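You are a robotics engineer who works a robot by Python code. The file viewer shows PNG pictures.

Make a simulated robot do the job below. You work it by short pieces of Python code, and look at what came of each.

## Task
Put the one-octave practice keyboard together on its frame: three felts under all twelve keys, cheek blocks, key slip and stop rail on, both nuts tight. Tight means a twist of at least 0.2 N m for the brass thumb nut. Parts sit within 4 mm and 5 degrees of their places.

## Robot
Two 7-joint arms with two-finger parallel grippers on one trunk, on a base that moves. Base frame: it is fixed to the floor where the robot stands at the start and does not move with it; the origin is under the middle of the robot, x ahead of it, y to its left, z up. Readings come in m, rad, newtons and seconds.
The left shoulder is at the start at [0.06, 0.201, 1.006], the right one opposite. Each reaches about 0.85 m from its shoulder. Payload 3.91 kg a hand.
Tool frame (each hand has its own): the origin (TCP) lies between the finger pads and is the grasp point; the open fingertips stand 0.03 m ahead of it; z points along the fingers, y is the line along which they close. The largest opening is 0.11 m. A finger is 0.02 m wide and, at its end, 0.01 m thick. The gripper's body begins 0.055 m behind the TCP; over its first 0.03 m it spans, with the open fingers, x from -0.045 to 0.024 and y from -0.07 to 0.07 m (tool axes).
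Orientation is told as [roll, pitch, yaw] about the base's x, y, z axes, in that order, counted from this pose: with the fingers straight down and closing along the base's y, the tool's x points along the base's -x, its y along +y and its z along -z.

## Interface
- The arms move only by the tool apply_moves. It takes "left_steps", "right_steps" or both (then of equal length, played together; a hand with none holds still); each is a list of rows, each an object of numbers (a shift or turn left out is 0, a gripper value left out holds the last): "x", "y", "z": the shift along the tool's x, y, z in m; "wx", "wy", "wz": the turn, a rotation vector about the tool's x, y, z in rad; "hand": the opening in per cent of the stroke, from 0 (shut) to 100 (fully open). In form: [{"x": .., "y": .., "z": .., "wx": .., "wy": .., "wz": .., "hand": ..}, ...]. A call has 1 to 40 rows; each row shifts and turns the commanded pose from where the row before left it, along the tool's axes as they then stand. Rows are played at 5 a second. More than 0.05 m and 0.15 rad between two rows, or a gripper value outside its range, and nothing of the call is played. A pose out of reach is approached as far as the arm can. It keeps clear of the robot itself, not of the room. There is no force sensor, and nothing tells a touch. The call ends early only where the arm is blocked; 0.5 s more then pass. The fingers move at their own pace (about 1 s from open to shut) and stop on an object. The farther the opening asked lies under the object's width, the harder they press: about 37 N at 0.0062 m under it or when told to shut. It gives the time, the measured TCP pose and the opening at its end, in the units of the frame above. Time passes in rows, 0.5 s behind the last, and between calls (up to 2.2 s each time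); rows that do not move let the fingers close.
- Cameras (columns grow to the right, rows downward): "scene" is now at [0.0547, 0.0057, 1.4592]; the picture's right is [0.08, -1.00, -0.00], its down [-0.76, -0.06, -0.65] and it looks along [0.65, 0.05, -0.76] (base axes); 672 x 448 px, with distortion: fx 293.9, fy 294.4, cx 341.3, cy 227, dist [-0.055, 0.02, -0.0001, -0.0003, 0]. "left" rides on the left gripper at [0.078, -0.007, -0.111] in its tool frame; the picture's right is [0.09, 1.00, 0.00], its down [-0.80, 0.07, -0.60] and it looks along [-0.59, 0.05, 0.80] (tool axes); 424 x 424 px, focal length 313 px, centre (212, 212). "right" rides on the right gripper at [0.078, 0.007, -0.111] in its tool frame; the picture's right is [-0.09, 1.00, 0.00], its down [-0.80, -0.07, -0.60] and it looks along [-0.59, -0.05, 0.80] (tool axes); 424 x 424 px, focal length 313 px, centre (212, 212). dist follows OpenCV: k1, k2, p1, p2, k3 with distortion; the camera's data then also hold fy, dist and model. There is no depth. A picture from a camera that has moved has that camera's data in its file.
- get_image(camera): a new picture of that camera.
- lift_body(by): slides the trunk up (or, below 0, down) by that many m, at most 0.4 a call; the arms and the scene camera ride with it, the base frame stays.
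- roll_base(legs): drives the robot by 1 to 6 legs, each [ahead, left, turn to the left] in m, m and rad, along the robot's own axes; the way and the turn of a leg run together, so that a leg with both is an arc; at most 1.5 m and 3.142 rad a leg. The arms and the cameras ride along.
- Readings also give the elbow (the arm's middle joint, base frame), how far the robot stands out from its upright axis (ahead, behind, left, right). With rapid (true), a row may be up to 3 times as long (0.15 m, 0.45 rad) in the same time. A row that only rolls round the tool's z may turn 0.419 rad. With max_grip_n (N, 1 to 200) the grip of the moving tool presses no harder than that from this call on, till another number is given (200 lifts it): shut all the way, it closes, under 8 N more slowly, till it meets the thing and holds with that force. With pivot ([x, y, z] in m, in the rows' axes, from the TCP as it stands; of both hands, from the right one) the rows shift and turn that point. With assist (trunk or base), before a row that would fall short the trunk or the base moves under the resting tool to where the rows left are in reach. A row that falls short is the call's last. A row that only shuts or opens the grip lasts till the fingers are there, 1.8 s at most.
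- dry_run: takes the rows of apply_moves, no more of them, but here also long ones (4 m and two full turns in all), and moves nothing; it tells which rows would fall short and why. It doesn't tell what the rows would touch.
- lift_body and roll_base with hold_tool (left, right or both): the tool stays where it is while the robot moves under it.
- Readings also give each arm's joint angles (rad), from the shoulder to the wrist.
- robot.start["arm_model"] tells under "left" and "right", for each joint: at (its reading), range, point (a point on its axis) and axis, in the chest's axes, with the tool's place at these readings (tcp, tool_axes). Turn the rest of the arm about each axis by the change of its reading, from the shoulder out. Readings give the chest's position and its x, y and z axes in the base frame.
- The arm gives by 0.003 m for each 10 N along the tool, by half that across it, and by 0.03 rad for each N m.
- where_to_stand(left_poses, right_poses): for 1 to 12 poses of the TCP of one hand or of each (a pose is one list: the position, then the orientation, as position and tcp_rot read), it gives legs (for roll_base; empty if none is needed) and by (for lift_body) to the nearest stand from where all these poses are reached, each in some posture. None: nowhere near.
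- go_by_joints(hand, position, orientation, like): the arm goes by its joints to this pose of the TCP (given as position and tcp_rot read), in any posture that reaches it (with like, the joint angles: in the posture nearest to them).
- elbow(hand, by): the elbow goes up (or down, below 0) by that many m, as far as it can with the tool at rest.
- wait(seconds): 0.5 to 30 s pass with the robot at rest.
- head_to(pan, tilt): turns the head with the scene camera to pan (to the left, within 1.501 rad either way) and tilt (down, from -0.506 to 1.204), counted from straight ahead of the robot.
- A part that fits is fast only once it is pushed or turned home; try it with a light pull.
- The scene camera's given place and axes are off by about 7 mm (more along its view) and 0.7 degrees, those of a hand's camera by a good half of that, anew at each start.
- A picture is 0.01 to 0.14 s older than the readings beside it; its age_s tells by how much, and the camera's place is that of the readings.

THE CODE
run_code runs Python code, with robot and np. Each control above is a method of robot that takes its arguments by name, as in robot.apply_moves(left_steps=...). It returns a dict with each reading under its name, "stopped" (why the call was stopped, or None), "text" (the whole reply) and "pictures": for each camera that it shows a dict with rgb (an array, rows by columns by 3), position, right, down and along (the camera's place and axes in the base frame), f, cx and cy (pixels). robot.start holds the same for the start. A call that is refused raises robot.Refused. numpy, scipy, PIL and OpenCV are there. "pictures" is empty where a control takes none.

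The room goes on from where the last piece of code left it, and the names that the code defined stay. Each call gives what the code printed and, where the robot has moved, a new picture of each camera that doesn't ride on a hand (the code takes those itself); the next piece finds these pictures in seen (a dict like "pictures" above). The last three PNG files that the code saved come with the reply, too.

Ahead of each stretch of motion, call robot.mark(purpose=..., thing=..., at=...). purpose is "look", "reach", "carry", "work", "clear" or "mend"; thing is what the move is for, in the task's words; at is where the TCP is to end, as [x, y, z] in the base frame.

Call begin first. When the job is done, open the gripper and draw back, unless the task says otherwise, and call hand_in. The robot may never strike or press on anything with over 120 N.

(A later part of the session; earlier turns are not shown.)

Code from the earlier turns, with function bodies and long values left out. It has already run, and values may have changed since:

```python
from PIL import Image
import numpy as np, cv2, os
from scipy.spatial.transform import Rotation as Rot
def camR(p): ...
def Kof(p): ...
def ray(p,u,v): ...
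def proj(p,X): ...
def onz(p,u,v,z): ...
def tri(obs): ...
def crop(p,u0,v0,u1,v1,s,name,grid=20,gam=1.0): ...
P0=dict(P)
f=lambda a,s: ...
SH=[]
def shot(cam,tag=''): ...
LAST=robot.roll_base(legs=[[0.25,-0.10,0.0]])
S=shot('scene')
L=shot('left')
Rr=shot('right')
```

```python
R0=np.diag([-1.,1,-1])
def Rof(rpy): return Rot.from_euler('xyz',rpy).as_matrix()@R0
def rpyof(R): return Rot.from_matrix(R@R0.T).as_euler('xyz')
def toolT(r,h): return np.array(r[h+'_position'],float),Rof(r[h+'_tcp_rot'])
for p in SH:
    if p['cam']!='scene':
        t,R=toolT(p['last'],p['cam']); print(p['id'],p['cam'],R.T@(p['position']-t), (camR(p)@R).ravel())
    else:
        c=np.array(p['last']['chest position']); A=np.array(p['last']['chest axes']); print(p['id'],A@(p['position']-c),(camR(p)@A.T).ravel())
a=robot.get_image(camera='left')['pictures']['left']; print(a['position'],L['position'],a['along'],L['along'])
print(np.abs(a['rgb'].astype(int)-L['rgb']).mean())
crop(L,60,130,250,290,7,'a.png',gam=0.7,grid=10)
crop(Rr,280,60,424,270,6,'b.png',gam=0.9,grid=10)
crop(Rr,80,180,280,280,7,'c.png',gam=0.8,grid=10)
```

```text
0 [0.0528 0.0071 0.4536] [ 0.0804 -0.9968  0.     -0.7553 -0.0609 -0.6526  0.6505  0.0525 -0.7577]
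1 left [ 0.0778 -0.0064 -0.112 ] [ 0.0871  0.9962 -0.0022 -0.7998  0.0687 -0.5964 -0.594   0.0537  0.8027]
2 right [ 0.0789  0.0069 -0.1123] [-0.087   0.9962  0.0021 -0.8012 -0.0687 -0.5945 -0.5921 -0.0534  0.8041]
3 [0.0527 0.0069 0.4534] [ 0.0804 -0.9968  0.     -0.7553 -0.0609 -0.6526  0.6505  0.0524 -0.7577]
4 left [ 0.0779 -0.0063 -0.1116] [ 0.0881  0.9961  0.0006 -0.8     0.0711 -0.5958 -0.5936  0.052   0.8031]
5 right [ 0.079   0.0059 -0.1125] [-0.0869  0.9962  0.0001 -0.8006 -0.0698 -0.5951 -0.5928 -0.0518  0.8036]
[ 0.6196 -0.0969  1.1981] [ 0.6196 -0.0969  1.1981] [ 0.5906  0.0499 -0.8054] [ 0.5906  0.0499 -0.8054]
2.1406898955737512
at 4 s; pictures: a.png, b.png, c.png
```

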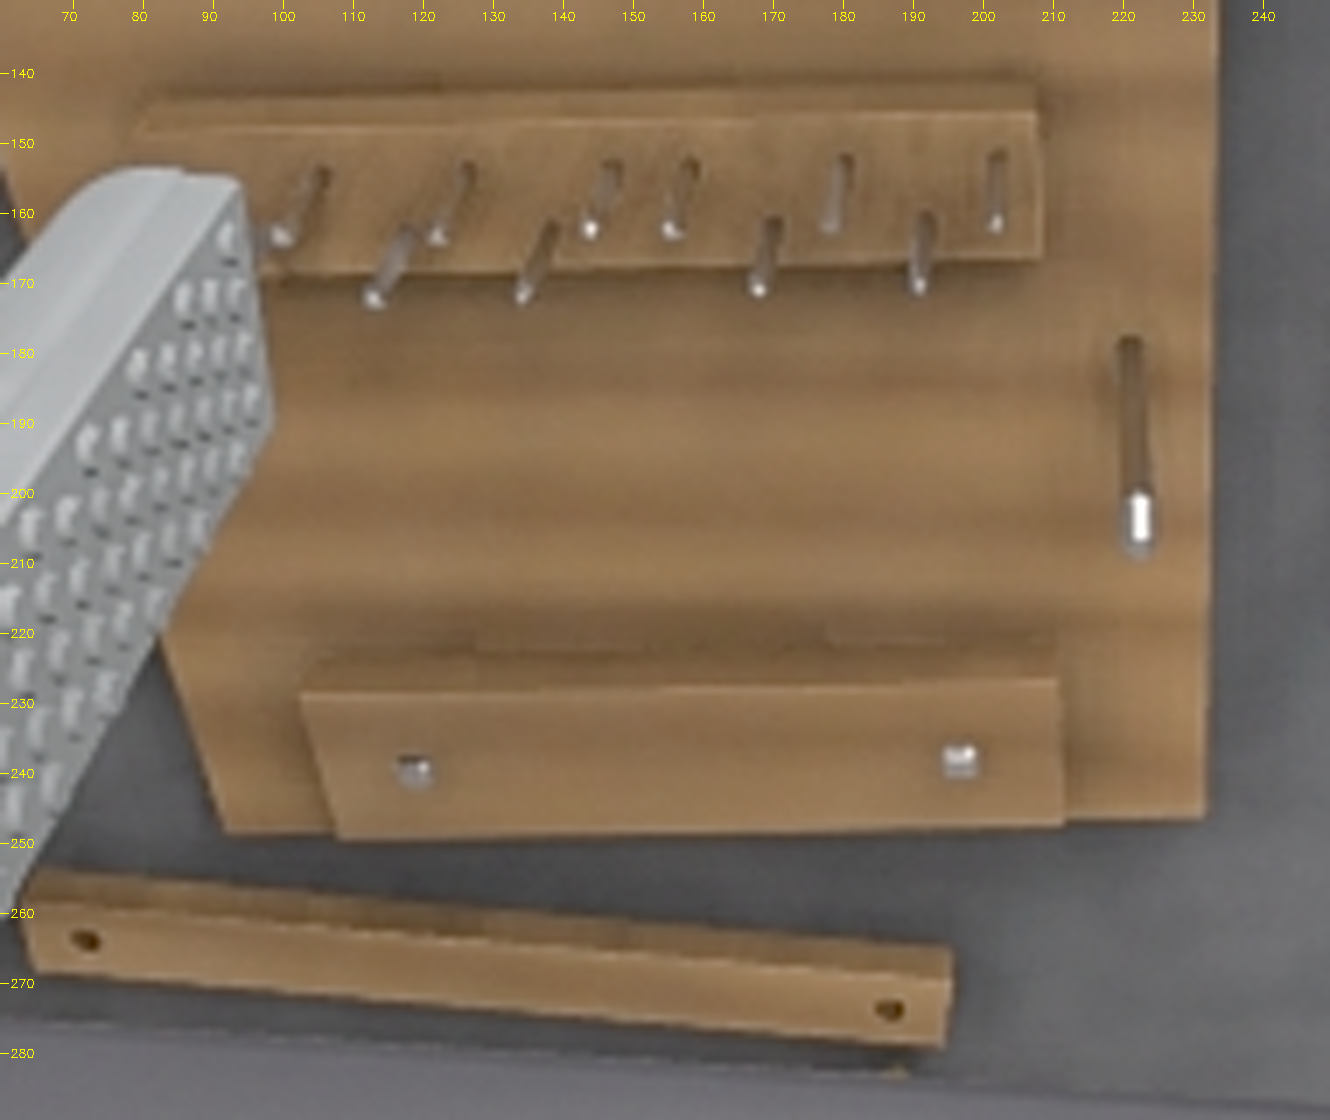

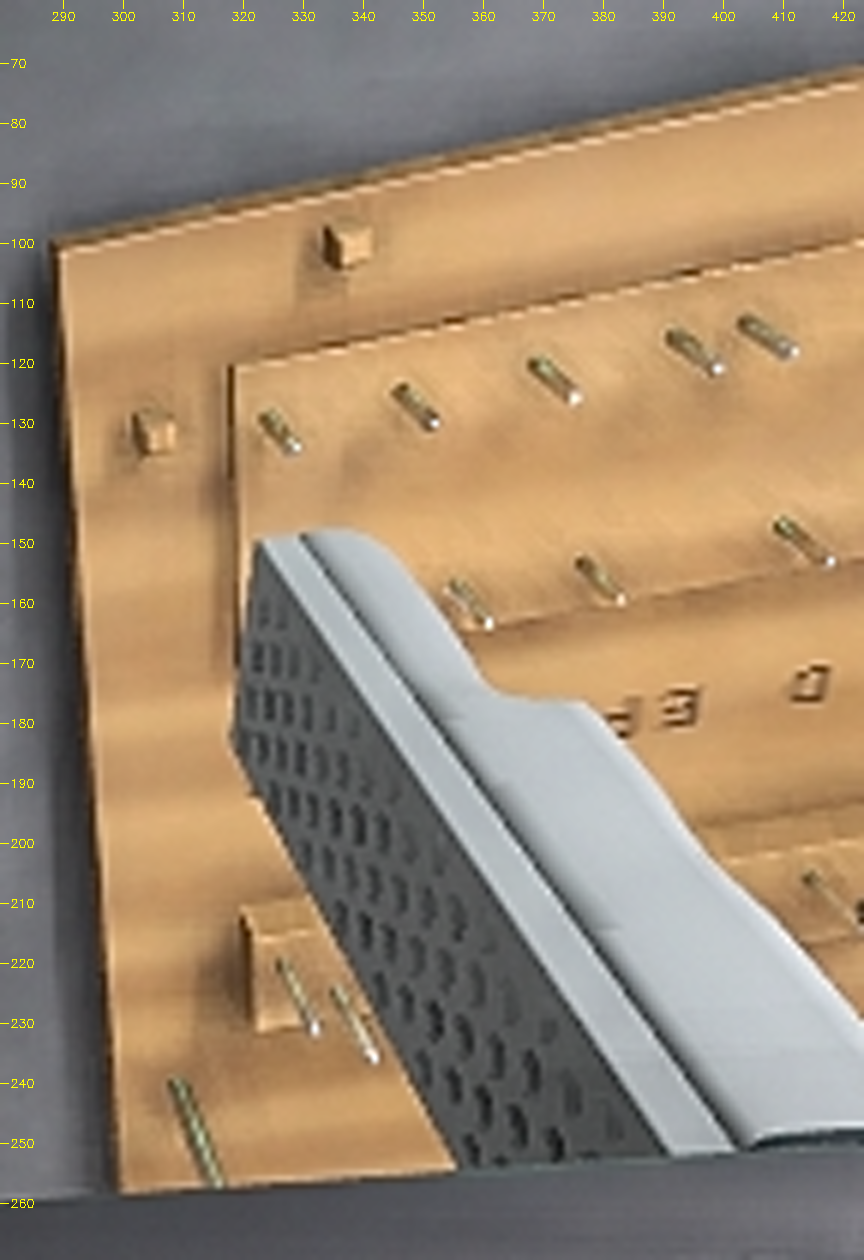

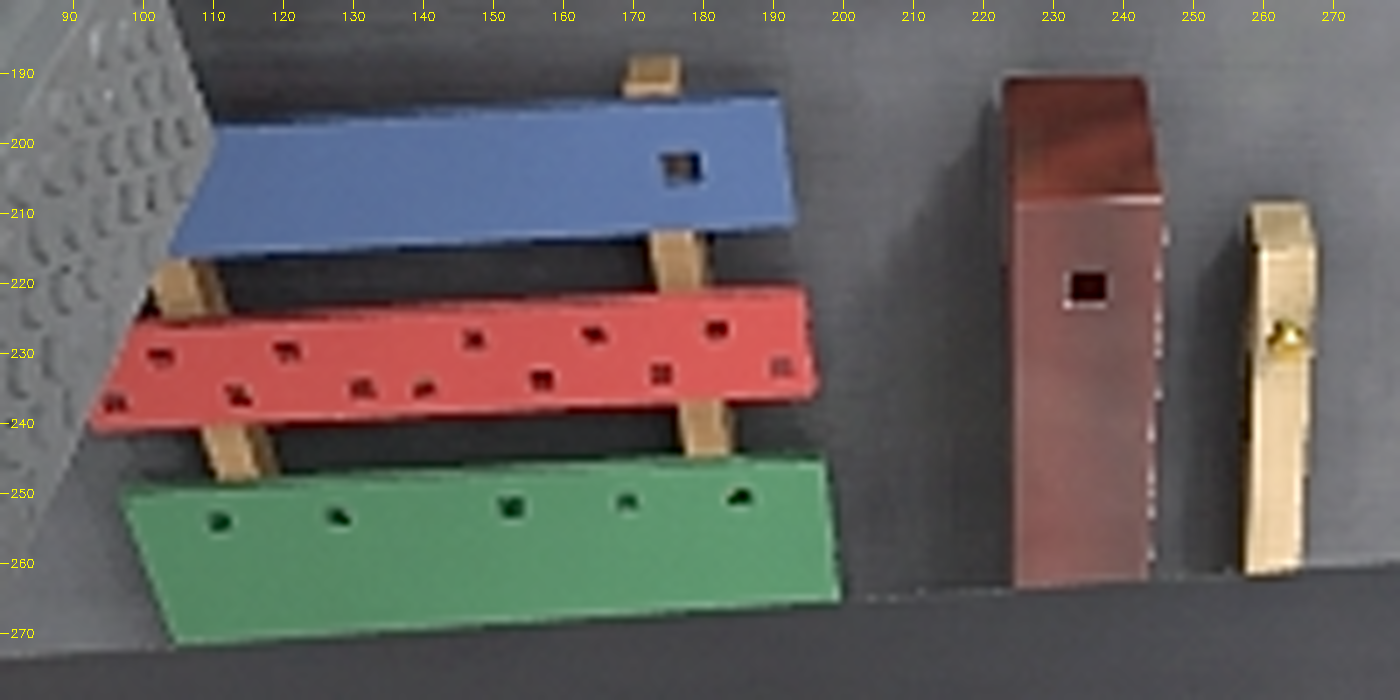

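```python
from scipy.optimize import least_squares
from scipy.sparse import lil_matrix
OBS=[]  # (shot, name, u, v, sigma)
def add(sid,u0,v0,s,d,sig=0.5):
    for n,(x,y) in d.items():
        OBS[:]=[o for o in OBS if not(o[0]==sid and o[1]==n)]
        OBS.append((sid,n,u0+(x+.5)/s-.5,v0+(y+.5)/s-.5,sig))
add(4,20,0,6,dict(fB=(157,190),fA=(317,184),fG=(477,181),fF=(638,177),fE=(721,173),fD=(891,166),fC=(1060,164),
 fbB=(200,181),fbA=(353,177),fbG=(505,173),fbF=(660,169),fbE=(738,167),fAs=(319,492),fGs=(464,488),fFs=(613,484),fDs=(842,480),fCs=(995,477),
 fbAs=(352,472),fbGs=(494,469),fbFs=(635,465),frFR=(145,101),frFL=(1103,71),frBR=(271,539),frBL=(1116,514),cdR=(55,168),cdL=(1203,128)))
add(4,60,130,7,dict(bA=(282,237),bG=(437,236),bF=(590,230),bE=(672,230),bD=(831,228),bC=(996,223),bGs=(373,298),bFs=(523,294),bDs=(758,289),bCs=(919,286),
 brFR=(135,135),stLb=(1130,345),stL=(1141,545),pegR=(414,770),pegL=(960,760),bdBR=(224,833),bdBL=(1206,817),srR=(86,940),srL=(890,1009)))
add(5,280,60,6,dict(fB=(294,446),fA=(433,423),fG=(574,397),fF=(717,369),fE=(792,351),fbB=(268,416),fbA=(401,391),fbG=(537,364),fbF=(675,337),fbE=(746,321),
 fAs=(488,622),fGs=(620,599),fFs=(829,560),fbAs=(456,585),fbGs=(584,563),fbFs=(782,525),frFR=(233,367),bdFR=(60,250),sdR=(355,246),cdR=(158,434),stRb=(177,1085),brFR=(255,936)))
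add(3,270,195,6,dict(bdFL=(455,812),bdFR=(985,793),bdBL=(427,187),bdBR=(838,177),fC=(541,697),fD=(609,694),fE=(673,694),fF=(703,692),fG=(764,688),fA=(824,687),fB=(883,684),
 sdL=(581,781),sdR=(860,770),cdL=(485,716),cdR=(930,702),stL=(471,288),stLb=(470,377),stR=(877,279),stRb=(851,360),srR=(900,130),k1h=(295,544),Eh=(250,300),k2h=(161,318),k1c=(243,803),Ec=(198,529),k2c=(205,128),El=(301,100)))
add(4,0,0,3,dict(k1h=(881,321),Eh=(897,620),Ec=(998,341),k2c=(921,797),El=(820,825),k3c=(41,463)))
add(3,410,195,5,dict(k3c=(146,358),chRh=(237,394),k4h=(430,561),k4c=(196,536),Dh=(603,684),Dc=(334,650),Ch=(411,836),Cc=(122,805),Cl=(709,852),Ah=(668,1050),Ac=(375,1091),n1=(55,1013),n2=(226,1032),Al=(969,1014),Dl=(888,711),
  gTL=(290,246),gBL=(306,334),rTL=(311,360),rBL=(317,405),blTL=(327,431),blBL=(332,477)))
add(5,80,180,7,dict(k3c=(1285,338),chRh=(1087,287),gBL=(826,459),rTL=(819,397),rBL=(805,287),blTL=(796,223),blBL=(779,96),gBR=(122,496)))
add(5,0,0,3,dict(k4h=(469,499),k4c=(759,488),Dh=(259,377),Dc=(599,362),Ch=(511,114),Cc=(919,80),Cl=(114,163)))
add(0,370,130,6,dict(chRh=(705,360),k4h=(918,525),k4c=(667,492),Dc=(825,594),Cc=(610,723),srR=(466,129),stR=(472,198),pegR=(343,177),sdL=(234,594),sdR=(480,586),cdR=(540,540),cdL=(140,543),k3c=(589,341),
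  gTL=(741,251),gBL=(764,329),gBR=(1066,358),rTL=(772,349),rBL=(783,387),blTL=(795,410),blBL=(805,456),Fc=(363,739)))
add(0,160,130,5,dict(Fh=(1088,644),Fl=(819,670),Bl=(583,632),Gl=(592,551),k1c=(991,501),Ec=(936,341),k1h=(1010,352),k5c=(728,420)))
add(0,0,0,3,dict(n1=(1387,842),n2=(1478,851),Cl=(1731,776),Al=(1872,844)),0.7)
add(1,0,0,2.5,dict(Fl=(698,279),Fc=(123,343),Fh=(404,314),Bl=(944,328),Gl=(917,425),k1c=(506,478),k1h=(484,637),Ec=(552,649),k5c=(761,567),sdL=(253,487),sdR=(45,490),cdL=(330,527),bdFL=(352,462)),0.7)
add(2,0,0,2.5,dict(Ch=(329,573),Cc=(556,567),Ah=(124,468),Ac=(356,412),n1=(611,420),n2=(471,427),Fc=(748,528),Fh=(999,464),sdR=(631,648),sdL=(815,622)),0.7)
for p in SH: p['stop']=0 if p['id']<3 else 1
CAMS=['scene','left','right']
MOUNT={c:np.zeros(6) for c in CAMS}; PTS={}; ODO={}; DS={}
def corr(p,m=None,ds=None,odo=None):
    m=MOUNT[p['cam']] if m is None else m
    if ds is None: ds=DS.get(p['id'],np.zeros(6))
    if odo is None: odo=ODO.get(p['stop'],np.zeros(3))
    R=camR(p).T; t=np.array(p['position'],float)
    t=t+R@m[:3]+ds[:3]; R=Rot.from_rotvec(ds[3:]).as_matrix()@R@Rot.from_rotvec(m[3:]).as_matrix()
    Rz=Rot.from_rotvec([0,0,odo[2]]).as_matrix(); c=np.array([0.25,-0.1,0])
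    t=Rz@(t-c)+c+[odo[0],odo[1],0]; R=Rz@R
    q=dict(p); q.update(position=t,right=R[:,0],down=R[:,1],along=R[:,2]); return q
def fproj(q,X):
    c=(np.atleast_2d(X)-q['position'])@np.array([q['right'],q['down'],q['along']]).T
    x=c[:,0]/c[:,2];y=c[:,1]/c[:,2]
    if 'dist' in q:
        k1,k2,p1,p2,k3=q['dist'];r2=x*x+y*y;g=1+k1*r2+k2*r2*r2
        x,y=x*g+2*p1*x*y+p2*(r2+2*x*x),y*g+p1*(r2+2*y*y)+2*p2*x*y
    return np.c_[q['f']*x+q['cx'],q.get('fy',q['f'])*y+q['cy']]
EXTRA=[]
def BA(verbose=True,refstop=1):
    from collections import Counter
    cnt=Counter(o[1] for o in OBS); names=[n for n in cnt if cnt[n]>1]; ob=[o for o in OBS if cnt[o[1]]>1]
    sids=sorted({o[0] for o in ob}); stops=sorted({SH[s]['stop'] for s in sids}-{refstop})
    ni={n:i for i,n in enumerate(names)}
    X0=[tri([(corr(SH[o[0]]),o[2],o[3]) for o in ob if o[1]==n])[0] for n in names]
    x0=np.r_[np.concatenate([MOUNT[c] for c in CAMS]),np.zeros(6*len(sids)),np.zeros(3*len(stops)),np.ravel(X0)]
    a=18;b=a+6*len(sids);c_=b+3*len(stops)
    by={s:[o for o in ob if o[0]==s] for s in sids}
    idx={s:np.array([ni[o[1]] for o in by[s]]) for s in sids}; uv={s:np.array([o[2:4] for o in by[s]]) for s in sids}; sg={s:np.array([o[4] for o in by[s]])[:,None] for s in sids}
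    def res(x,det=False):
        M=x[:a].reshape(3,6);D=x[a:b].reshape(-1,6);O=x[b:c_].reshape(-1,3);X=x[c_:].reshape(-1,3);r=[];dd={}
        for i,s in enumerate(sids):
            p=SH[s];q=corr(p,M[CAMS.index(p['cam'])],D[i],O[stops.index(p['stop'])] if p['stop'] in stops else np.zeros(3))
            e=fproj(q,X[idx[s]])-uv[s]; dd[s]=e; e=e/sg[s]; r.append((e/(1+(e/3)**2)**.25).ravel())
        if det: return dd
        r.append((M/np.array([[.006]*3+[.01]*3,[.003]*3+[.006]*3,[.003]*3+[.006]*3])).ravel())
        r.append((D/np.array([.0005]*3+[.0012]*3)).ravel()); r.append((O/[.002,.002,.003]).ravel())
        for fn in EXTRA: r.append(np.ravel(fn({c:M[i] for i,c in enumerate(CAMS)},lambda n:X[ni[n]])))
        return np.concatenate(r)
    sol=least_squares(res,x0,x_scale=0.001,method='lm' ); x=sol.x
    for i,c in enumerate(CAMS): MOUNT[c]=x[6*i:6*i+6]
    for i,s in enumerate(sids): DS[s]=x[a+6*i:a+6*i+6]
    for i,s in enumerate(stops): ODO[s]=x[b+3*i:b+3*i+3]
    for n in names: PTS[n]=x[c_+3*ni[n]:c_+3*ni[n]+3]
    dd=res(x,True); C=np.linalg.inv(sol.jac.T@sol.jac); sd=np.sqrt(np.diag(C))
    if verbose:
        for i,c in enumerate(CAMS): print(c,MOUNT[c],'+-',sd[6*i:6*i+6])
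        print(ODO)
        for s in sids: print(s,SH[s]['cam'],'rms',round(float(np.sqrt((dd[s]**2).mean())),2),DS[s],[(o[1],e.round(1).tolist()) for o,e in zip(by[s],dd[s]) if np.abs(e).max()>1.3])
BA()
for n in sorted(PTS): print(n,PTS[n])
```

```text
scene [-0.0075 -0.0075  0.0081  0.0051 -0.0045 -0.0045] +- [0.0033 0.003  0.0033 0.0036 0.0043 0.0037]
left [ 0.0008 -0.0053  0.0014 -0.0067 -0.0006 -0.0056] +- [0.0024 0.0023 0.0022 0.0039 0.0043 0.0037]
right [-0.0025  0.0037 -0.0031  0.0049  0.0051  0.0118] +- [0.0024 0.0023 0.0022 0.0041 0.0045 0.0039]
{0: array([-0.0002, -0.0002,  0.0001])}
0 scene rms 0.2 [ 0.0001 -0.     -0.      0.0002 -0.0001 -0.0001] []
1 left rms 0.27 [-0.0001 -0.0002 -0.     -0.0006  0.0004 -0.0003] []
2 right rms 0.29 [ 0.      0.0002  0.0001  0.0004 -0.0003  0.0005] []
3 scene rms 0.19 [-0.      0.0001  0.     -0.0001  0.      0.0002] []
4 left rms 0.29 [ 0.      0.0002 -0.0001  0.0005 -0.0006  0.0005] []
5 right rms 2.69 [ 0.     -0.0003  0.0001  0.0001  0.0004 -0.0007] [('fAs', [-0.2, 7.0]), ('fGs', [-0.2, 7.1]), ('fFs', [-0.2, 12.5]), ('fbAs', [-0.2, 7.5]), ('fbGs', [-0.2, 7.5]), ('fbFs', [-0.2, 12.7])]
Ac [ 0.4439 -0.3887  0.8287]
Ah [ 0.4705 -0.5288  0.8181]
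Al [ 0.4934 -0.667   0.8245]
Bl [0.4962 0.2241 0.8254]
Cc [ 0.5579 -0.2924  0.8286]
Ch [ 0.5549 -0.4327  0.821 ]
Cl [ 0.5554 -0.5748  0.8254]
Dc [ 0.644  -0.4123  0.8277]
Dh [ 0.6375 -0.5513  0.8224]
Ec [0.7305 0.055  0.8297]
Eh [0.8707 0.0522 0.8231]
El [1.0185 0.0448 0.8228]
Fc [ 0.5395 -0.1795  0.8296]
Fh [ 0.5136 -0.0411  0.8243]
Fl [0.4828 0.0975 0.8269]
Gl [0.5499 0.2316 0.8257]
bdBL [ 0.9698 -0.0328  0.81  ]
bdBR [ 0.985  -0.2618  0.8216]
bdFL [ 0.6139 -0.0747  0.806 ]
bdFR [ 0.6354 -0.3031  0.8178]
blBL [ 0.7545 -0.4387  0.8134]
blTL [ 0.7816 -0.4386  0.8207]
brFR [ 0.8037 -0.2502  0.8288]
cdL [ 0.6499 -0.0858  0.8246]
cdR [ 0.6736 -0.282   0.8223]
chRh [ 0.7829 -0.3791  0.8499]
fA [ 0.67   -0.2318  0.8377]
fAs [ 0.7091 -0.2267  0.869 ]
fB [ 0.673  -0.2585  0.8369]
fC [ 0.6558 -0.1092  0.8372]
fD [ 0.6584 -0.1369  0.8392]
fE [ 0.6621 -0.1649  0.8389]
fF [ 0.664  -0.1785  0.8387]
fFs [ 0.6986 -0.1737  0.8874]
fG [ 0.6671 -0.2052  0.8385]
fGs [ 0.7059 -0.2024  0.8703]
fbA [ 0.6706 -0.2318  0.8202]
fbAs [ 0.7098 -0.2269  0.8532]
fbB [ 0.6736 -0.2586  0.8196]
fbE [ 0.6628 -0.1649  0.8216]
fbF [ 0.6645 -0.1784  0.8215]
fbFs [ 0.6995 -0.1739  0.8717]
fbG [ 0.6675 -0.2052  0.8211]
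fbGs [ 0.7068 -0.2022  0.8542]
frFR [ 0.6627 -0.2663  0.8177]
gBL [ 0.8511 -0.4411  0.8179]
gBR [ 0.8437 -0.6053  0.8185]
gTL [ 0.916  -0.4431  0.8214]
k1c [0.6009 0.0149 0.8302]
k1h [0.7283 0.009  0.8252]
k2c [0.99   0.0965 0.8235]
k3c [ 0.8195 -0.3364  0.8267]
k4c [ 0.7059 -0.35    0.8284]
k4h [ 0.7018 -0.4781  0.8211]
k5c [0.6491 0.1721 0.8317]
n1 [ 0.4675 -0.2552  0.8179]
n2 [ 0.4653 -0.3317  0.8162]
pegR [ 0.9543 -0.2137  0.829 ]
rBL [ 0.8022 -0.4393  0.8164]
rTL [ 0.8314 -0.44    0.8192]
sdL [ 0.6256 -0.1286  0.8224]
sdR [ 0.6385 -0.2473  0.8234]
srR [ 1.0245 -0.3004  0.8211]
stL [ 0.8247 -0.0663  0.9038]
stLb [ 0.8428 -0.0646  0.8087]
stR [ 0.8613 -0.2612  0.8862]
stRb [ 0.8628 -0.261   0.8161]
at 4 s; pictures: none, as the robot has not moved
```

```python
OBS[:]=[o for o in OBS if not(o[0]==5 and o[1] in('fAs','fGs','fFs','fbAs','fbGs','fbFs'))]
add(5,280,60,6,dict(fGs=(488,622),fFs=(620,599),fDs=(829,560),fbGs=(456,585),fbFs=(584,563)))
NOM={}
for h in('left','right'):
    ts=[];Rs=[]
    for p in SH:
        if p['cam']==h:
            t,R=toolT(p['last'],h); ts.append(R.T@(p['position']-t)); Rs.append(R.T@camR(p).T)
    NOM[h]=(np.mean(ts,0),Rot.from_matrix(Rs).mean().as_matrix())
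def toolcam(h,m=None):
    m=MOUNT[h] if m is None else m
    t,R=NOM[h]; t=t+R@m[:3]; R=R@Rot.from_rotvec(m[3:]).as_matrix()
    return dict(position=t,right=R[:,0],down=R[:,1],along=R[:,2],f=312.7,cx=212.,cy=212.)
BA()
C4=np.array([[.01,.055,.03],[-.01,.055,.03],[.01,-.055,.03],[-.01,-.055,.03]])
for h in('left','right'):
    print(h,fproj(toolcam(h,np.zeros(6)),C4),fproj(toolcam(h),C4))
ims=[]
for p in (L,Rr):
    row=[]
    for u0 in (50,295):
        crop(p,u0,135,u0+80,225,7,'t.png',grid=10); row.append(np.array(Image.open('t.png')))
    ims.append(np.hstack(row))
os.remove('t.png')
Image.fromarray(np.vstack(ims)).save('a.png')
```

```text
scene [-0.0045 -0.0069  0.0062  0.0058 -0.0077 -0.0045] +- [0.0033 0.003  0.0033 0.0036 0.0043 0.0037]
left [-0.0005 -0.0017  0.0008  0.0009  0.0015 -0.0043] +- [0.0024 0.0023 0.0022 0.0039 0.0043 0.0037]
right [-0.0008 -0.     -0.0021 -0.0033 -0.0004  0.007 ] +- [0.0024 0.0023 0.0022 0.0041 0.0045 0.0038]
{0: array([-0.0009, -0.0003,  0.0003])}
0 scene rms 0.21 [ 0.      0.      0.      0.0002 -0.0001 -0.0002] []
1 left rms 0.25 [-0.0002 -0.0002 -0.     -0.0005  0.0004 -0.0001] []
2 right rms 0.21 [ 0.0001  0.0001  0.0001  0.0003 -0.0004  0.0002] []
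3 scene rms 0.18 [ 0.      0.     -0.     -0.0002  0.      0.0003] []
4 left rms 0.1 [ 0.0002  0.0001 -0.      0.0005 -0.0004  0.0002] []
5 right rms 0.13 [-0.0001 -0.0002 -0.     -0.0002  0.0002 -0.0004] []
left [[321.3598 160.4192]
 [310.451  193.5877]
 [ 99.5221 142.5833]
 [104.3409 178.2275]] [[322.665  164.3827]
 [311.47   197.4107]
 [ 99.8509 145.5605]
 [104.492  181.1737]]
right [[323.6151 144.7891]
 [318.8849 180.0553]
 [103.4121 162.2709]
 [114.1552 195.1242]] [[323.416  143.9116]
 [318.9448 178.7271]
 [106.1432 162.6945]
 [116.8114 195.0319]]
at 4 s; pictures: a.png
```

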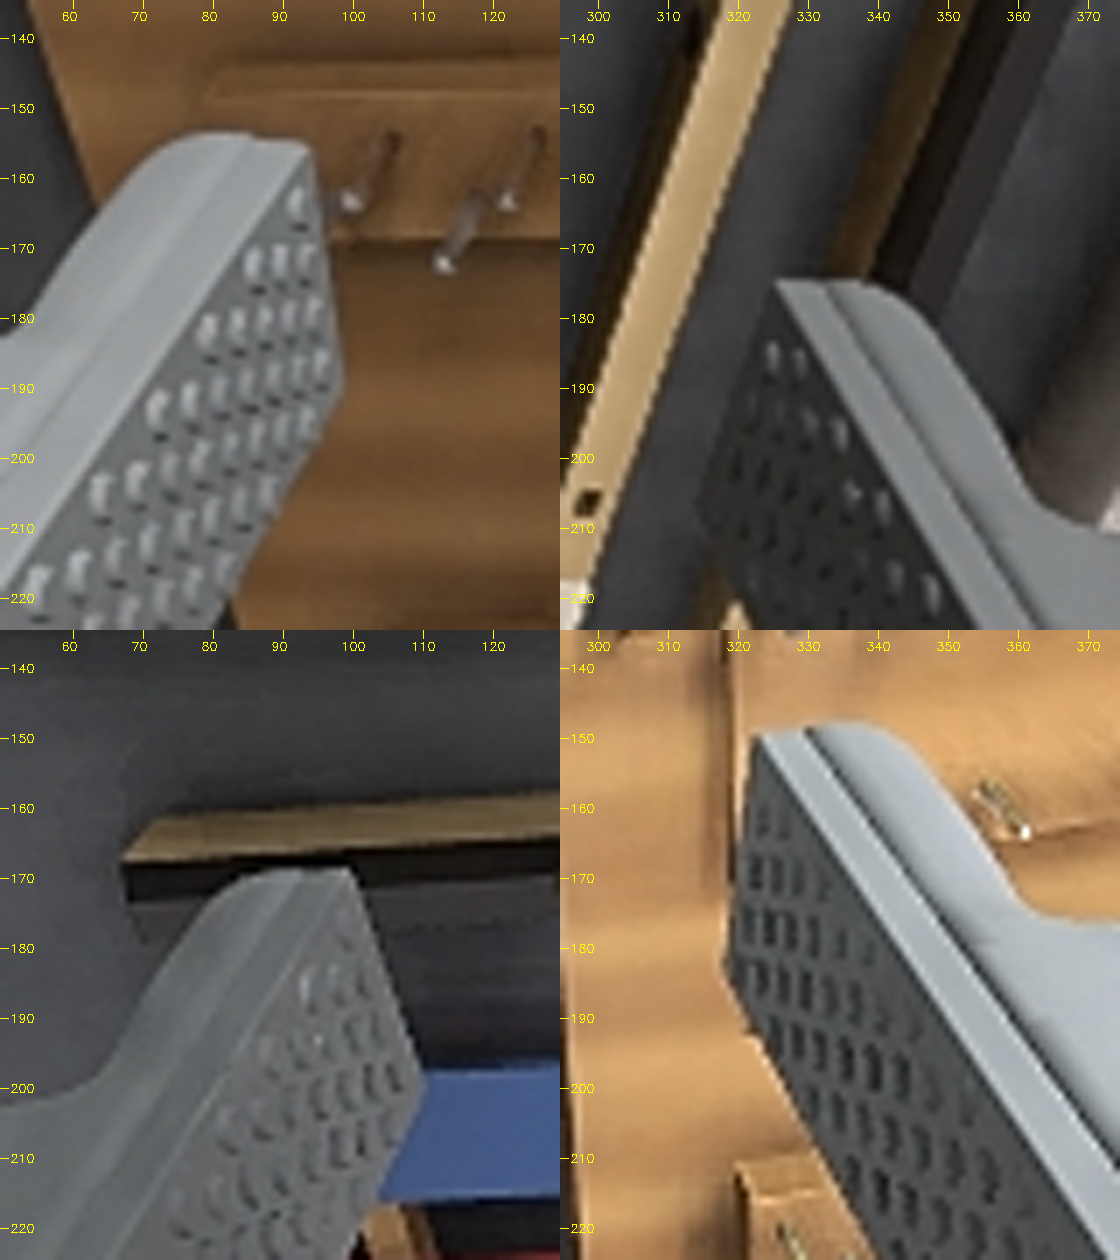

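```python
FT={'left':np.array([[325.3,174.5],[313.5,207],[94,155.5],[99,190.]]),'right':np.array([[323,149.7],[317.7,183],[99.5,168.5],[110.5,200.5]])}
TIPZ=[0.029,0.0098]
def ex_finger(M,X):
    C4=np.array([[1,1,1],[-1,1,1],[1,-1,1],[-1,-1,1]])*[TIPZ[1],.055,TIPZ[0]]
    return np.concatenate([((fproj(toolcam(h,M[h]),C4)-FT[h])/1.0).ravel() for h in FT])
LEVEL=[['Ac','Cc','Dc','Ec','Fc','k1c','k2c','k3c','k4c','k5c'],['Ah','Ch','Dh','Eh','Fh','k1h','k4h'],['Al','Bl','Cl','El','Fl','Gl'],['fA','fB','fC','fD','fE','fF','fG','fGs','fFs','fDs'],['n1','n2'],['bdFL','bdFR','bdBL','bdBR'],['gTL','gBL','gBR','rTL','rBL','blTL','blBL']]
def ex_level(M,X):
    r=[]
    for g in LEVEL:
        z=np.array([X(n)[2] for n in g]); r.append((z-z.mean())/0.0003)
    return np.concatenate(r)
EXTRA[:]=[ex_finger,ex_level]
for tz in (0.03,0.027,0.0285):
    TIPZ[0]=tz; BA(); print('finger',ex_finger(MOUNT,None).round(1), 'z',PTS['Cl'][2])
for n in sorted(PTS): print(n,PTS[n])
```

```text
scene [-0.008  -0.003   0.0128  0.004  -0.0045 -0.0064] +- [0.0023 0.0022 0.0021 0.003  0.003  0.0023]
left [ 0.0003 -0.0071  0.0059  0.0004  0.0013 -0.0056] +- [0.0006 0.0006 0.0006 0.0033 0.0032 0.0023]
right [ 0.0014 -0.0028  0.0021  0.     -0.0016  0.0058] +- [0.0006 0.0006 0.0006 0.0032 0.0031 0.0024]
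{0: array([-0.0003, -0.0008,  0.0005])}
0 scene rms 0.23 [ 0.     -0.      0.      0.0001 -0.0001 -0.0001] []
1 left rms 0.33 [-0.0001 -0.0001 -0.     -0.0006  0.0002  0.    ] []
2 right rms 0.26 [ 0.0001  0.0001  0.      0.0003 -0.0003  0.0002] []
3 scene rms 0.21 [ 0.0001  0.0001 -0.0001 -0.0001  0.0001  0.0002] []
4 left rms 0.12 [ 0.0001  0.0002  0.0002  0.0006 -0.0005  0.0002] []
5 right rms 0.16 [-0.0002 -0.0002 -0.0001 -0.0005  0.0004 -0.0004] []
finger [-0.6 -0.2 -0.3 -0.   0.3 -0.6  0.4  0.3 -0.5 -0.4  0.4  1.   0.2 -0.3  0.3 -0.1] z 0.8193590260704935
scene [-0.008  -0.0046  0.0109  0.0044 -0.0044 -0.0065] +- [0.0022 0.0022 0.0021 0.003  0.003  0.0023]
left [ 0.0003 -0.0054  0.0036  0.      0.0011 -0.0057] +- [0.0006 0.0006 0.0006 0.0033 0.0032 0.0023]
right [ 0.0013 -0.0011 -0.0001 -0.0005 -0.0015  0.0058] +- [0.0006 0.0006 0.0006 0.0032 0.0031 0.0024]
{0: array([-0.0002, -0.0008,  0.0005])}
0 scene rms 0.23 [ 0.     -0.      0.      0.0001 -0.0001 -0.0001] []
1 left rms 0.33 [-0.0001 -0.0002 -0.0001 -0.0006  0.0003  0.    ] []
2 right rms 0.26 [ 0.0001  0.0001  0.      0.0003 -0.0003  0.0002] []
3 scene rms 0.21 [ 0.      0.0001 -0.0001 -0.0001  0.0001  0.0002] []
4 left rms 0.12 [ 0.0001  0.0002  0.0002  0.0005 -0.0005  0.0002] []
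5 right rms 0.16 [-0.0002 -0.0002 -0.0001 -0.0004  0.0004 -0.0004] []
finger [-0.4 -0.2 -0.2  0.   0.2 -0.6  0.3  0.3 -0.4 -0.4  0.5  1.1  0.  -0.3  0.2 -0.1] z 0.8223505657896449
scene [-0.008  -0.0038  0.0118  0.0042 -0.0044 -0.0065] +- [0.0023 0.0022 0.0021 0.003  0.003  0.0023]
left [ 0.0003 -0.0063  0.0048  0.0002  0.0012 -0.0057] +- [0.0006 0.0006 0.0006 0.0033 0.0032 0.0023]
right [ 0.0013 -0.0019  0.001  -0.0002 -0.0015  0.0058] +- [0.0006 0.0006 0.0006 0.0032 0.0031 0.0024]
{0: array([-0.0002, -0.0008,  0.0005])}
0 scene rms 0.23 [ 0.     -0.      0.      0.0001 -0.0001 -0.0001] []
1 left rms 0.33 [-0.0001 -0.0002 -0.0001 -0.0006  0.0002  0.    ] []
2 right rms 0.26 [ 0.0001  0.0001  0.      0.0003 -0.0003  0.0002] []
3 scene rms 0.21 [ 0.      0.0001 -0.0001 -0.0001  0.0001  0.0002] []
4 left rms 0.12 [ 0.0001  0.0002  0.0002  0.0005 -0.0005  0.0002] []
5 right rms 0.16 [-0.0002 -0.0002 -0.0001 -0.0004  0.0004 -0.0004] []
finger [-0.5 -0.2 -0.2 -0.   0.3 -0.6  0.4  0.3 -0.4 -0.4  0.5  1.   0.1 -0.3  0.2 -0.1] z 0.8208547720834327
Ac [ 0.4436 -0.3889  0.8238]
Ah [ 0.4691 -0.5264  0.8182]
Al [ 0.493  -0.6664  0.8209]
Bl [0.4945 0.2238 0.8209]
Cc [ 0.5572 -0.2925  0.8238]
Ch [ 0.5542 -0.4319  0.8182]
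Cl [ 0.5552 -0.5743  0.8209]
Dc [ 0.6429 -0.4116  0.8238]
Dh [ 0.6372 -0.5506  0.8182]
Ec [0.7296 0.0555 0.8238]
Eh [0.8693 0.0524 0.8182]
El [1.0131 0.0438 0.8208]
Fc [ 0.539  -0.18    0.8238]
Fh [ 0.5128 -0.0418  0.8182]
Fl [0.482  0.0974 0.8209]
Gl [0.5482 0.2314 0.8209]
bdBL [ 0.9629 -0.0334  0.8106]
bdBR [ 0.989  -0.2636  0.8106]
bdFL [ 0.6077 -0.0737  0.8105]
bdFR [ 0.6351 -0.3027  0.8106]
blBL [ 0.7508 -0.4368  0.8136]
blTL [ 0.7826 -0.4385  0.8137]
brFR [ 0.8023 -0.2501  0.8239]
cdL [ 0.6488 -0.0859  0.8194]
cdR [ 0.6723 -0.2822  0.8181]
chRh [ 0.7811 -0.3781  0.8461]
fA [ 0.6688 -0.2321  0.833 ]
fAs [ 0.7091 -0.2267  0.869 ]
fB [ 0.6717 -0.2587  0.8329]
fC [ 0.6547 -0.1093  0.833 ]
fD [ 0.6576 -0.1373  0.833 ]
fDs [ 0.7075 -0.1456  0.833 ]
fE [ 0.6611 -0.1653  0.833 ]
fF [ 0.663 -0.179  0.833]
fFs [ 0.712  -0.1869  0.833 ]
fG [ 0.666  -0.2056  0.833 ]
fGs [ 0.715  -0.2136  0.833 ]
fbA [ 0.6695 -0.2323  0.8151]
fbAs [ 0.7098 -0.2269  0.8532]
fbB [ 0.6724 -0.2589  0.815 ]
fbE [ 0.6618 -0.1654  0.8152]
fbF [ 0.6634 -0.179   0.8154]
fbFs [ 0.7126 -0.1868  0.8157]
fbG [ 0.6664 -0.2057  0.8155]
fbGs [ 0.7157 -0.2135  0.8152]
frFR [ 0.6615 -0.2666  0.8133]
gBL [ 0.8502 -0.4402  0.8137]
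gBR [ 0.8449 -0.6054  0.8137]
gTL [ 0.9181 -0.4441  0.8137]
k1c [0.6004 0.0148 0.8238]
k1h [0.728  0.0096 0.8182]
k2c [0.9828 0.0941 0.8238]
k3c [ 0.8173 -0.3354  0.8237]
k4c [ 0.7047 -0.3495  0.8238]
k4h [ 0.7005 -0.4769  0.8182]
k5c [0.6497 0.173  0.8238]
n1 [ 0.4668 -0.2554  0.813 ]
n2 [ 0.4642 -0.3314  0.813 ]
pegR [ 0.9519 -0.213   0.8249]
rBL [ 0.8002 -0.4381  0.8137]
rTL [ 0.8315 -0.4395  0.8137]
sdL [ 0.6246 -0.1288  0.817 ]
sdR [ 0.6374 -0.2474  0.8183]
srR [ 1.0219 -0.2993  0.8167]
stL [ 0.8288 -0.0656  0.8923]
stLb [ 0.8432 -0.0642  0.8011]
stR [ 0.8602 -0.2606  0.8814]
stRb [ 0.8615 -0.2606  0.8107]
at 4 s; pictures: none, as the robot has not moved
```

```python
import time
TIPZ[0]=0.027; BA(False)
def pose6(r,h): return np.r_[r[h+'_position'],r[h+'_tcp_rot']].astype(float)
CMD={h:pose6(LAST,h) for h in('left','right')}   # commanded pose, yaw unwrapped
GRIP={'left':110.,'right':110.}
def plan(start,g0,wps,v=0.04,w=0.135,acc=0.012):
    # wps: list of (pose6, opening mm or None, blend radius m)
    W=[np.r_[start,g0]];B=[0]
    for p,g,b in wps: W.append(np.r_[p,W[-1][6] if g is None else g]);B.append(b)
    W=np.array(W)
    def ln(d): d=np.atleast_2d(d); return np.maximum(np.linalg.norm(d[:,:3],axis=1),np.linalg.norm(d[:,3:6],axis=1)*v/w)
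    pts=[W[0]]
    for i in range(1,len(W)):
        if i<len(W)-1 and B[i]>0:
            l0=ln(W[i]-W[i-1])[0];l1=ln(W[i+1]-W[i])[0]
            a=W[i]+(W[i-1]-W[i])*min(B[i]/l0,1. if i==1 else .5); c=W[i]+(W[i+1]-W[i])*min(B[i]/l1,1. if i==len(W)-2 else .5)
            for t in np.linspace(0,1,21): pts.append((1-t)**2*a+2*t*(1-t)*W[i]+t*t*c)
        else: pts.append(W[i])
    pts=np.array(pts); s=np.r_[0,np.cumsum(ln(np.diff(pts,axis=0))+1e-9)]; T=s[-1]
    n=1
    while True:
        k=np.arange(n); st=np.minimum(v,acc*np.minimum(k+.6,n-k-.4))
        if st.sum()>=T: break
        n+=1
    ss=np.cumsum(st)*T/st.sum()
    return np.array([np.interp(ss,s,pts[:,j]) for j in range(7)]).T
def rows(start,Q):
    out=[];t=np.array(start[:3]);R=Rof(start[3:6])
    for q in Q:
        R2=Rof(q[3:6]); d=R.T@(q[:3]-t); wv=Rot.from_matrix(R.T@R2).as_rotvec()
        out.append(dict(x=float(d[0]),y=float(d[1]),z=float(d[2]),wx=float(wv[0]),wy=float(wv[1]),wz=float(wv[2]),hand=float(np.clip(q[6]/1.1,0,100))))
        t,R=q[:3],R2
    return out
def wrap(a): return (a+np.pi)%(2*np.pi)-np.pi
def report(r,hs):
    for h in hs:
        m=pose6(r,h); e=m-CMD[h]; e[3:]=wrap(e[3:])
        print(h,'t',r['t'],'at',m,'err mm/mrad',(e*1000).round(1),'grip',r[h+'_grip_width'],'J',r[h+'_joint angles'],'chest z',r['chest position'][2])
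    if r['stopped']: print('STOPPED',r['stopped'],r['text'])
def go(left=None,right=None,dry=False,delay={},**kw):
    global LAST
    pk={k:kw.pop(k) for k in('v','w','acc') if k in kw}
    Qs={h:plan(CMD[h],GRIP[h],w,**pk) for h,w in(('left',left),('right',right)) if w}
    for h in Qs:
        if delay.get(h): Qs[h]=np.vstack([np.tile(np.r_[CMD[h],GRIP[h]],(delay[h],1)),Qs[h]])
    n=max(len(q) for q in Qs.values())
    for h in Qs: Qs[h]=np.vstack([Qs[h]]+[Qs[h][-1:]]*(n-len(Qs[h])))
    if dry:
        k=int(np.ceil(n/40)); ix=sorted(set(range(k-1,n,k))|{n-1})[-40:]
        r=robot.dry_run(**{h+'_steps':rows(CMD[h],Qs[h][ix]) for h in Qs}); print(n,'rows:',r['text']); return r
    for i in range(0,n,40):
        LAST=robot.apply_moves(**{h+'_steps':rows(CMD[h],Qs[h][i:i+40]) for h in Qs},**kw)
        for h in Qs: q=Qs[h][i:i+40][-1]; CMD[h]=q[:6].copy(); GRIP[h]=q[6]
        if LAST['stopped']: break
    report(LAST,Qs); return LAST
def grip(h,mm,**kw):
    global LAST
    LAST=robot.apply_moves(**{h+'_steps':[dict(hand=float(mm/1.1))]},**kw); GRIP[h]=mm; report(LAST,[h]); return LAST
def P6(x,y,z,yaw,roll=0,pitch=0): return np.array([x,y,z,roll,pitch,yaw],float)
D=np.radians
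q5=corr(SH[5]);q3=corr(SH[3]);q0=corr(SH[0]);q4=corr(SH[4])
zf=PTS['gBL'][2]; print(zf,[ (n,PTS[n]) for n in('gTL','gBL','gBR','rTL','rBL','blTL','blBL')])
print('gTR',onz(q0,541,175,zf),'rBR',onz(q0,552,199,zf))
go(right=[(P6(0.882,-0.523,0.90,D(-92)),76,0)],dry=True)
go(right=[(P6(0.882,-0.523,0.835,D(-92)),76,0)],dry=True)
go(right=[(P6(0.955,-0.16,0.85,D(-83)),76,0)],dry=True)
go(right=[(P6(0.955,-0.16,0.85,D(97)),76,0)],dry=True)
```

```text
0.8152586172363474 [('gTL', array([ 0.9181, -0.444 ,  0.8153])), ('gBL', array([ 0.8502, -0.4402,  0.8153])), ('gBR', array([ 0.845 , -0.6054,  0.8153])), ('rTL', array([ 0.8316, -0.4395,  0.8153])), ('rBL', array([ 0.8002, -0.438 ,  0.8152])), ('blTL', array([ 0.7827, -0.4385,  0.8153])), ('blBL', array([ 0.7508, -0.4368,  0.8152]))]
gTR [ 0.9168 -0.6112  0.8153] rBR [ 0.7948 -0.6031  0.8153]
15 rows: every row is in reach
15 rows: every row is in reach
16 rows: right hand would fall short: row 15, 16 (row 15: joint 4 at its end (1 is at the shoulder); short by 0.005 m and 0.017 rad; no clear posture reaches the last pose from here; it does with the base 0.1 m ahead and 0.0 to the left; it does with the tool turned by [0.419, -0.314, 0.0] rad about the base axes; with assist the robot looks for a place from which the rows are in reach)
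16 rows: right hand would fall short: row 15, 16 (row 15: joint 4 at its end (1 is at the shoulder); short by 0.004 m and 0.017 rad; no clear posture reaches the last pose from here; it does with the base 0.1 m ahead and 0.0 to the left; it does with the tool turned by [0.07, -0.524, 0.0] rad about the base axes; with assist the robot looks for a place from which the rows are in reach)
at 4 s; pictures: scene
```

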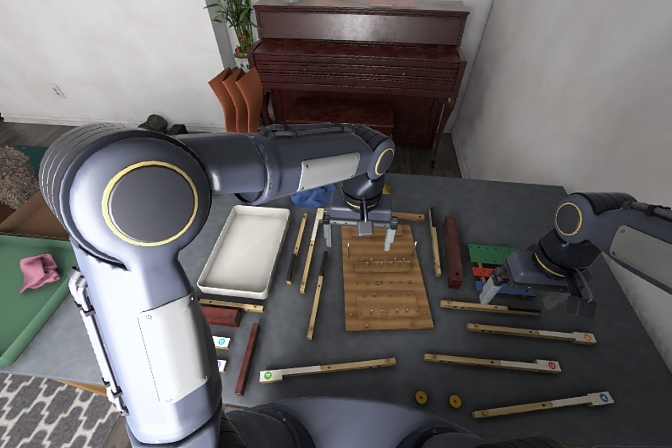

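```python
def up(u0,v0,s,x,y): return u0+(x+.5)/s-.5,v0+(y+.5)/s-.5
zw=PTS['Ch'][2]; zc=PTS['Cc'][2]
Gh=onz(q0,*up(160,130,5,344,534),zw);Gc=onz(q0,*up(160,130,5,110,508),zc);Bh=onz(q0,*up(160,130,5,329,603),zw);Bc=onz(q0,*up(160,130,5,82,574),zc)
print(zw,Gh,Gc,Bh,Bc)
d=Gc-Gh; yG=np.arctan2(d[1],d[0]); print(np.degrees(yG))
g=Gh+0.028*np.array([np.cos(yG),np.sin(yG),0])
WL=[(P6(g[0],g[1],0.92,yG),40,0)]; WR=[(P6(0.8816,-0.524,0.90,D(-91.8)),76,0)]
r=go(left=WL,right=WR,dry=True)
if 'fall short' not in r['text']:
    robot.mark(purpose='reach',thing='green felt (right hand), G key (left hand)',at=[0.8816,-0.524,0.90])
    go(left=WL,right=WR)
    _shot=shot
    STOP=1
    def shot(cam,tag=''):
        p=_shot(cam,tag); p['stop']=STOP; return p
    S=shot('scene');L=shot('left');Rr=shot('right'); print(S['id'],L['id'],Rr['id'])
    crop(L,0,0,424,300,3,'l.png');crop(Rr,0,0,424,300,3,'r.png')
```

```text
0.8196849810485914 [0.5495 0.374  0.8197] [0.5514 0.5116 0.8253] [0.5022 0.366  0.8197] [0.5046 0.5063 0.8253]
89.19299005173355
17 rows: every row is in reach
left t 9.4 at [ 0.5485  0.4037  0.9198  0.003  -0.004   1.557 ] err mm/mrad [-1.3  1.7 -0.2  3.  -4.   0.3] grip 0.0401 J [0.389, 0.417, -0.606, 1.881, 0.035, 0.627, 0.618] chest z 1.1066
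right t 9.4 at [ 0.88   -0.5252  0.9019  0.005   0.001  -1.596 ] err mm/mrad [-1.6 -1.2  1.9  5.   1.   6.2] grip 0.0764 J [0.185, 1.133, -0.48, 0.726, 0.117, 1.192, 1.185] chest z 1.1066
6 7 8
at 9 s; pictures: scene, l.png, r.png
```

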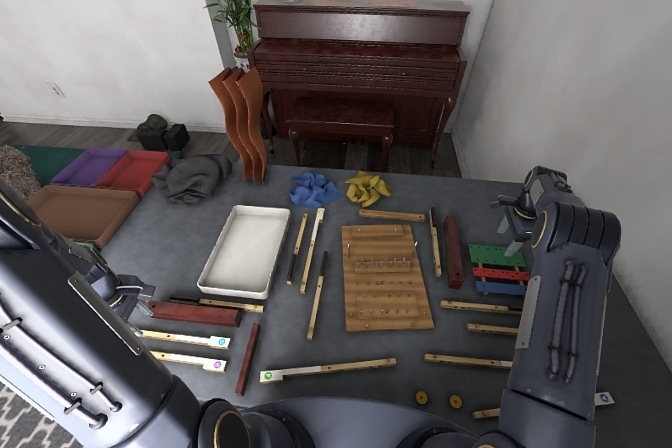

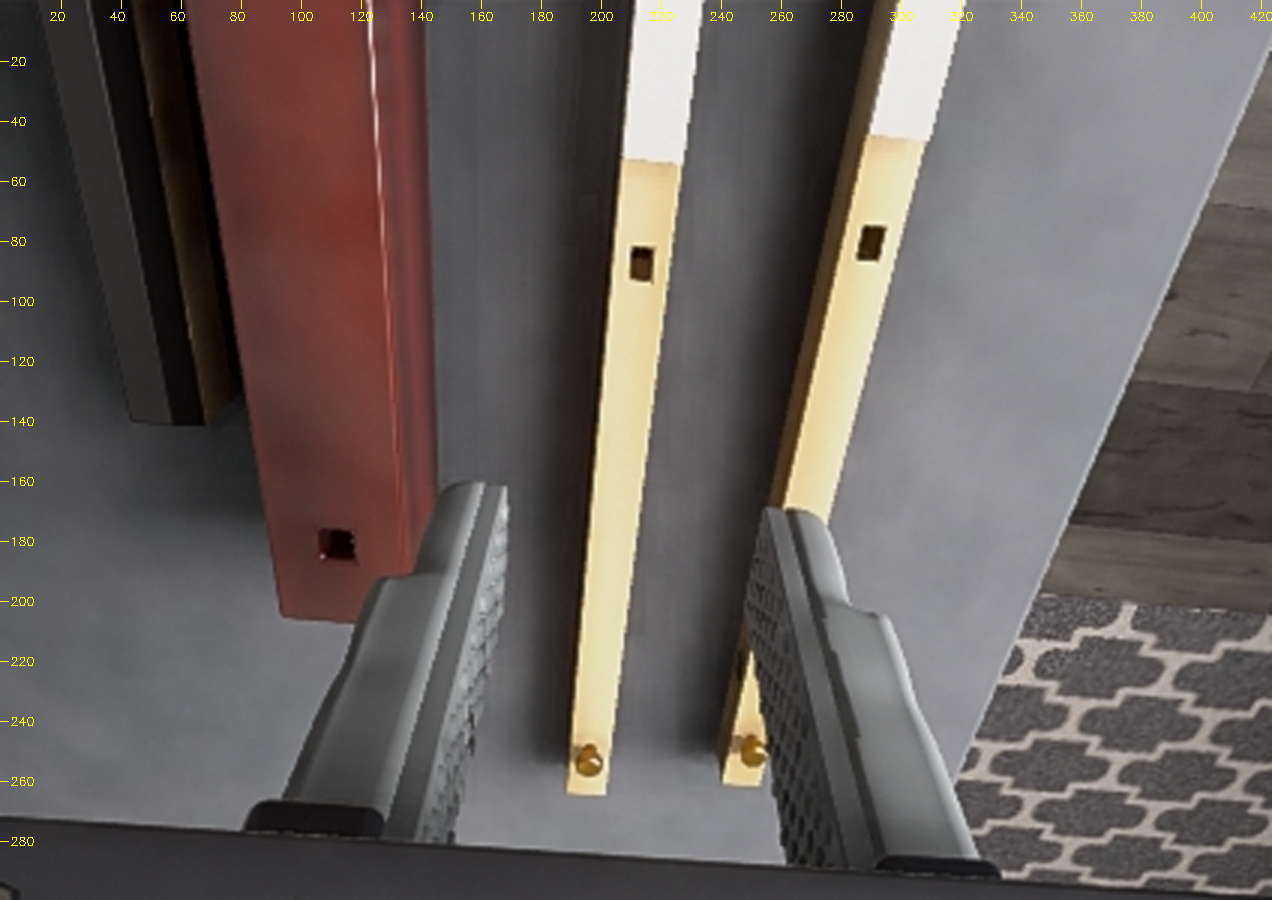

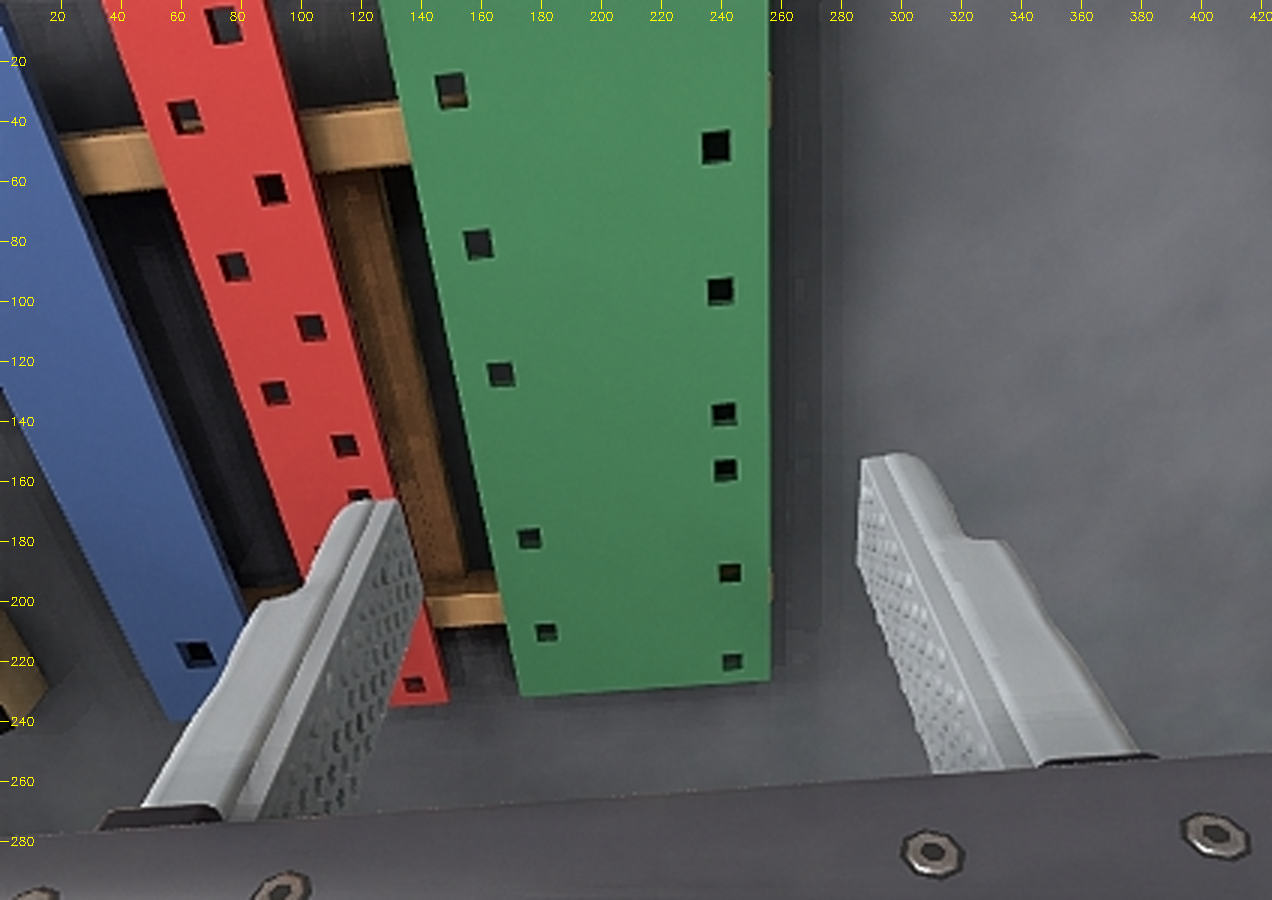

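```python
from scipy.ndimage import map_coordinates, label as cclabel, gaussian_filter
def blob(p,u,v,r,frac=0.35):
    # centroid of the patch that differs from the surrounding colour
    im=p['rgb'].astype(float); ui,vi=int(round(u)),int(round(v))
    x0,x1,y0,y1=max(ui-r,0),min(ui+r+1,im.shape[1]),max(vi-r,0),min(vi+r+1,im.shape[0])
    w=im[y0:y1,x0:x1]; bg=np.median(np.vstack([w[0],w[-1],w[:,0],w[:,-1]]),0)
    w4=cv2.resize(w,None,fx=4,fy=4,interpolation=cv2.INTER_CUBIC); d=np.linalg.norm(w4-bg,axis=2)
    c=d[(vi-y0)*4-4:(vi-y0)*4+8,(ui-x0)*4-4:(ui-x0)*4+8]
    m=d>frac*c.max(); lb,n=cclabel(m); iy,ix=np.unravel_index(c.argmax(),c.shape); k=lb[(vi-y0)*4-4+iy,(ui-x0)*4-4+ix]
    ys,xs=np.nonzero(lb==k); hull=cv2.convexHull(np.c_[xs,ys].astype(np.int32)); M=cv2.moments(hull)
    return x0+(M['m10']/M['m00']+.5)/4-.5,y0+(M['m01']/M['m00']+.5)/4-.5,M['m00']/16
def addb(sid,u0,v0,s,d,r,sig=0.3,frac=0.4):
    o={}
    for n,(x,y) in d.items():
        u,v=up(u0,v0,s,x,y); a,b,ar=blob(SH[sid],u,v,r,frac); o[n]=(a,b)
        if np.hypot(a-u,b-v)>1: print('moved',sid,n,round(a-u,1),round(b-v,1))
    add(sid,0,0,1,o,sig)
addb(8,0,0,3,dict(gAs=(451,90),gGs=(478,243),gFs=(501,374),gDs=(529,538),gCs=(546,632),gA=(716,146),gG=(720,290),gF=(724,412),gE=(725,468),gD=(729,572),gC=(732,661),
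   rB=(226,25),rAs=(184,116),rA=(271,189),rGs=(233,267),rG=(311,327),rFs=(275,392),rF=(345,445),rC=(414,684),blR=(196,654)),8)
addb(5,80,180,7,dict(gAs=(740,496),gGs=(627,501),gFs=(511,507),gDs=(338,516),gCs=(220,521),rB=(781,367),rAs=(717,329),rA=(661,374),rGs=(595,335),rG=(542,379),rFs=(473,339),rF=(425,388),rE=(362,388),rDs=(288,351),rD=(238,395),rCs=(161,356),rC=(116,402)),3,0.4)
add(5,80,180,7,dict(blL=(680,167)))
add(8,0,0,3,dict(gBR=(521,695),gTR=(770,680),rTR=(448,702)))
add(0,0,0,1,dict(gTR=(541,175)),0.7)
addb(7,0,0,3,dict(Gh=(642,264),Bh=(871,243),chLh=(337,546)),9)
add(7,0,0,3,dict(Gc=(589,764),Bc=(753,753)),0.7)
add(0,160,130,5,dict(Gh=(344,534),Gc=(110,508),Bh=(329,603),Bc=(82,574),chLh=(271,411)))
BA()
crop(S,130,280,290,410,8,'a.png',gam=0.7,grid=10)
crop(S,335,200,545,340,6,'b.png',gam=0.7,grid=10)
```

```text
moved 8 rC 0.9 -0.7
scene [-0.0088 -0.0055  0.0095  0.0033 -0.0029 -0.0022] +- [0.0021 0.0022 0.0011 0.0028 0.0024 0.0018]
left [ 0.0005 -0.0052  0.0036  0.0015 -0.0006 -0.0022] +- [0.0005 0.0005 0.0006 0.003  0.0024 0.002 ]
right [ 0.0016 -0.0003 -0.0007  0.0047 -0.0033  0.0095] +- [0.0005 0.0005 0.0006 0.0027 0.0022 0.002 ]
{0: array([-0.0003,  0.0003,  0.0002])}
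0 scene rms 0.23 [-0.      0.      0.0001  0.0002 -0.0002  0.    ] []
1 left rms 0.33 [-0.     -0.0001  0.     -0.0004  0.     -0.0001] []
2 right rms 0.3 [ 0.      0.0001  0.0001  0.0003 -0.0004  0.0001] []
3 scene rms 0.22 [ 0.0001  0.     -0.0002 -0.0002  0.0002  0.    ] []
4 left rms 0.13 [ 0.      0.0001  0.0002  0.0005 -0.0003 -0.0001] []
5 right rms 0.18 [-0.0004 -0.0004 -0.0003 -0.0004  0.001  -0.0007] []
7 left rms 0.13 [-0.     -0.0001 -0.0001 -0.0003  0.      0.0001] []
8 right rms 0.04 [ 0.0003  0.0003  0.0001  0.0002 -0.0003  0.0001] []
at 9 s; pictures: a.png, b.png
```

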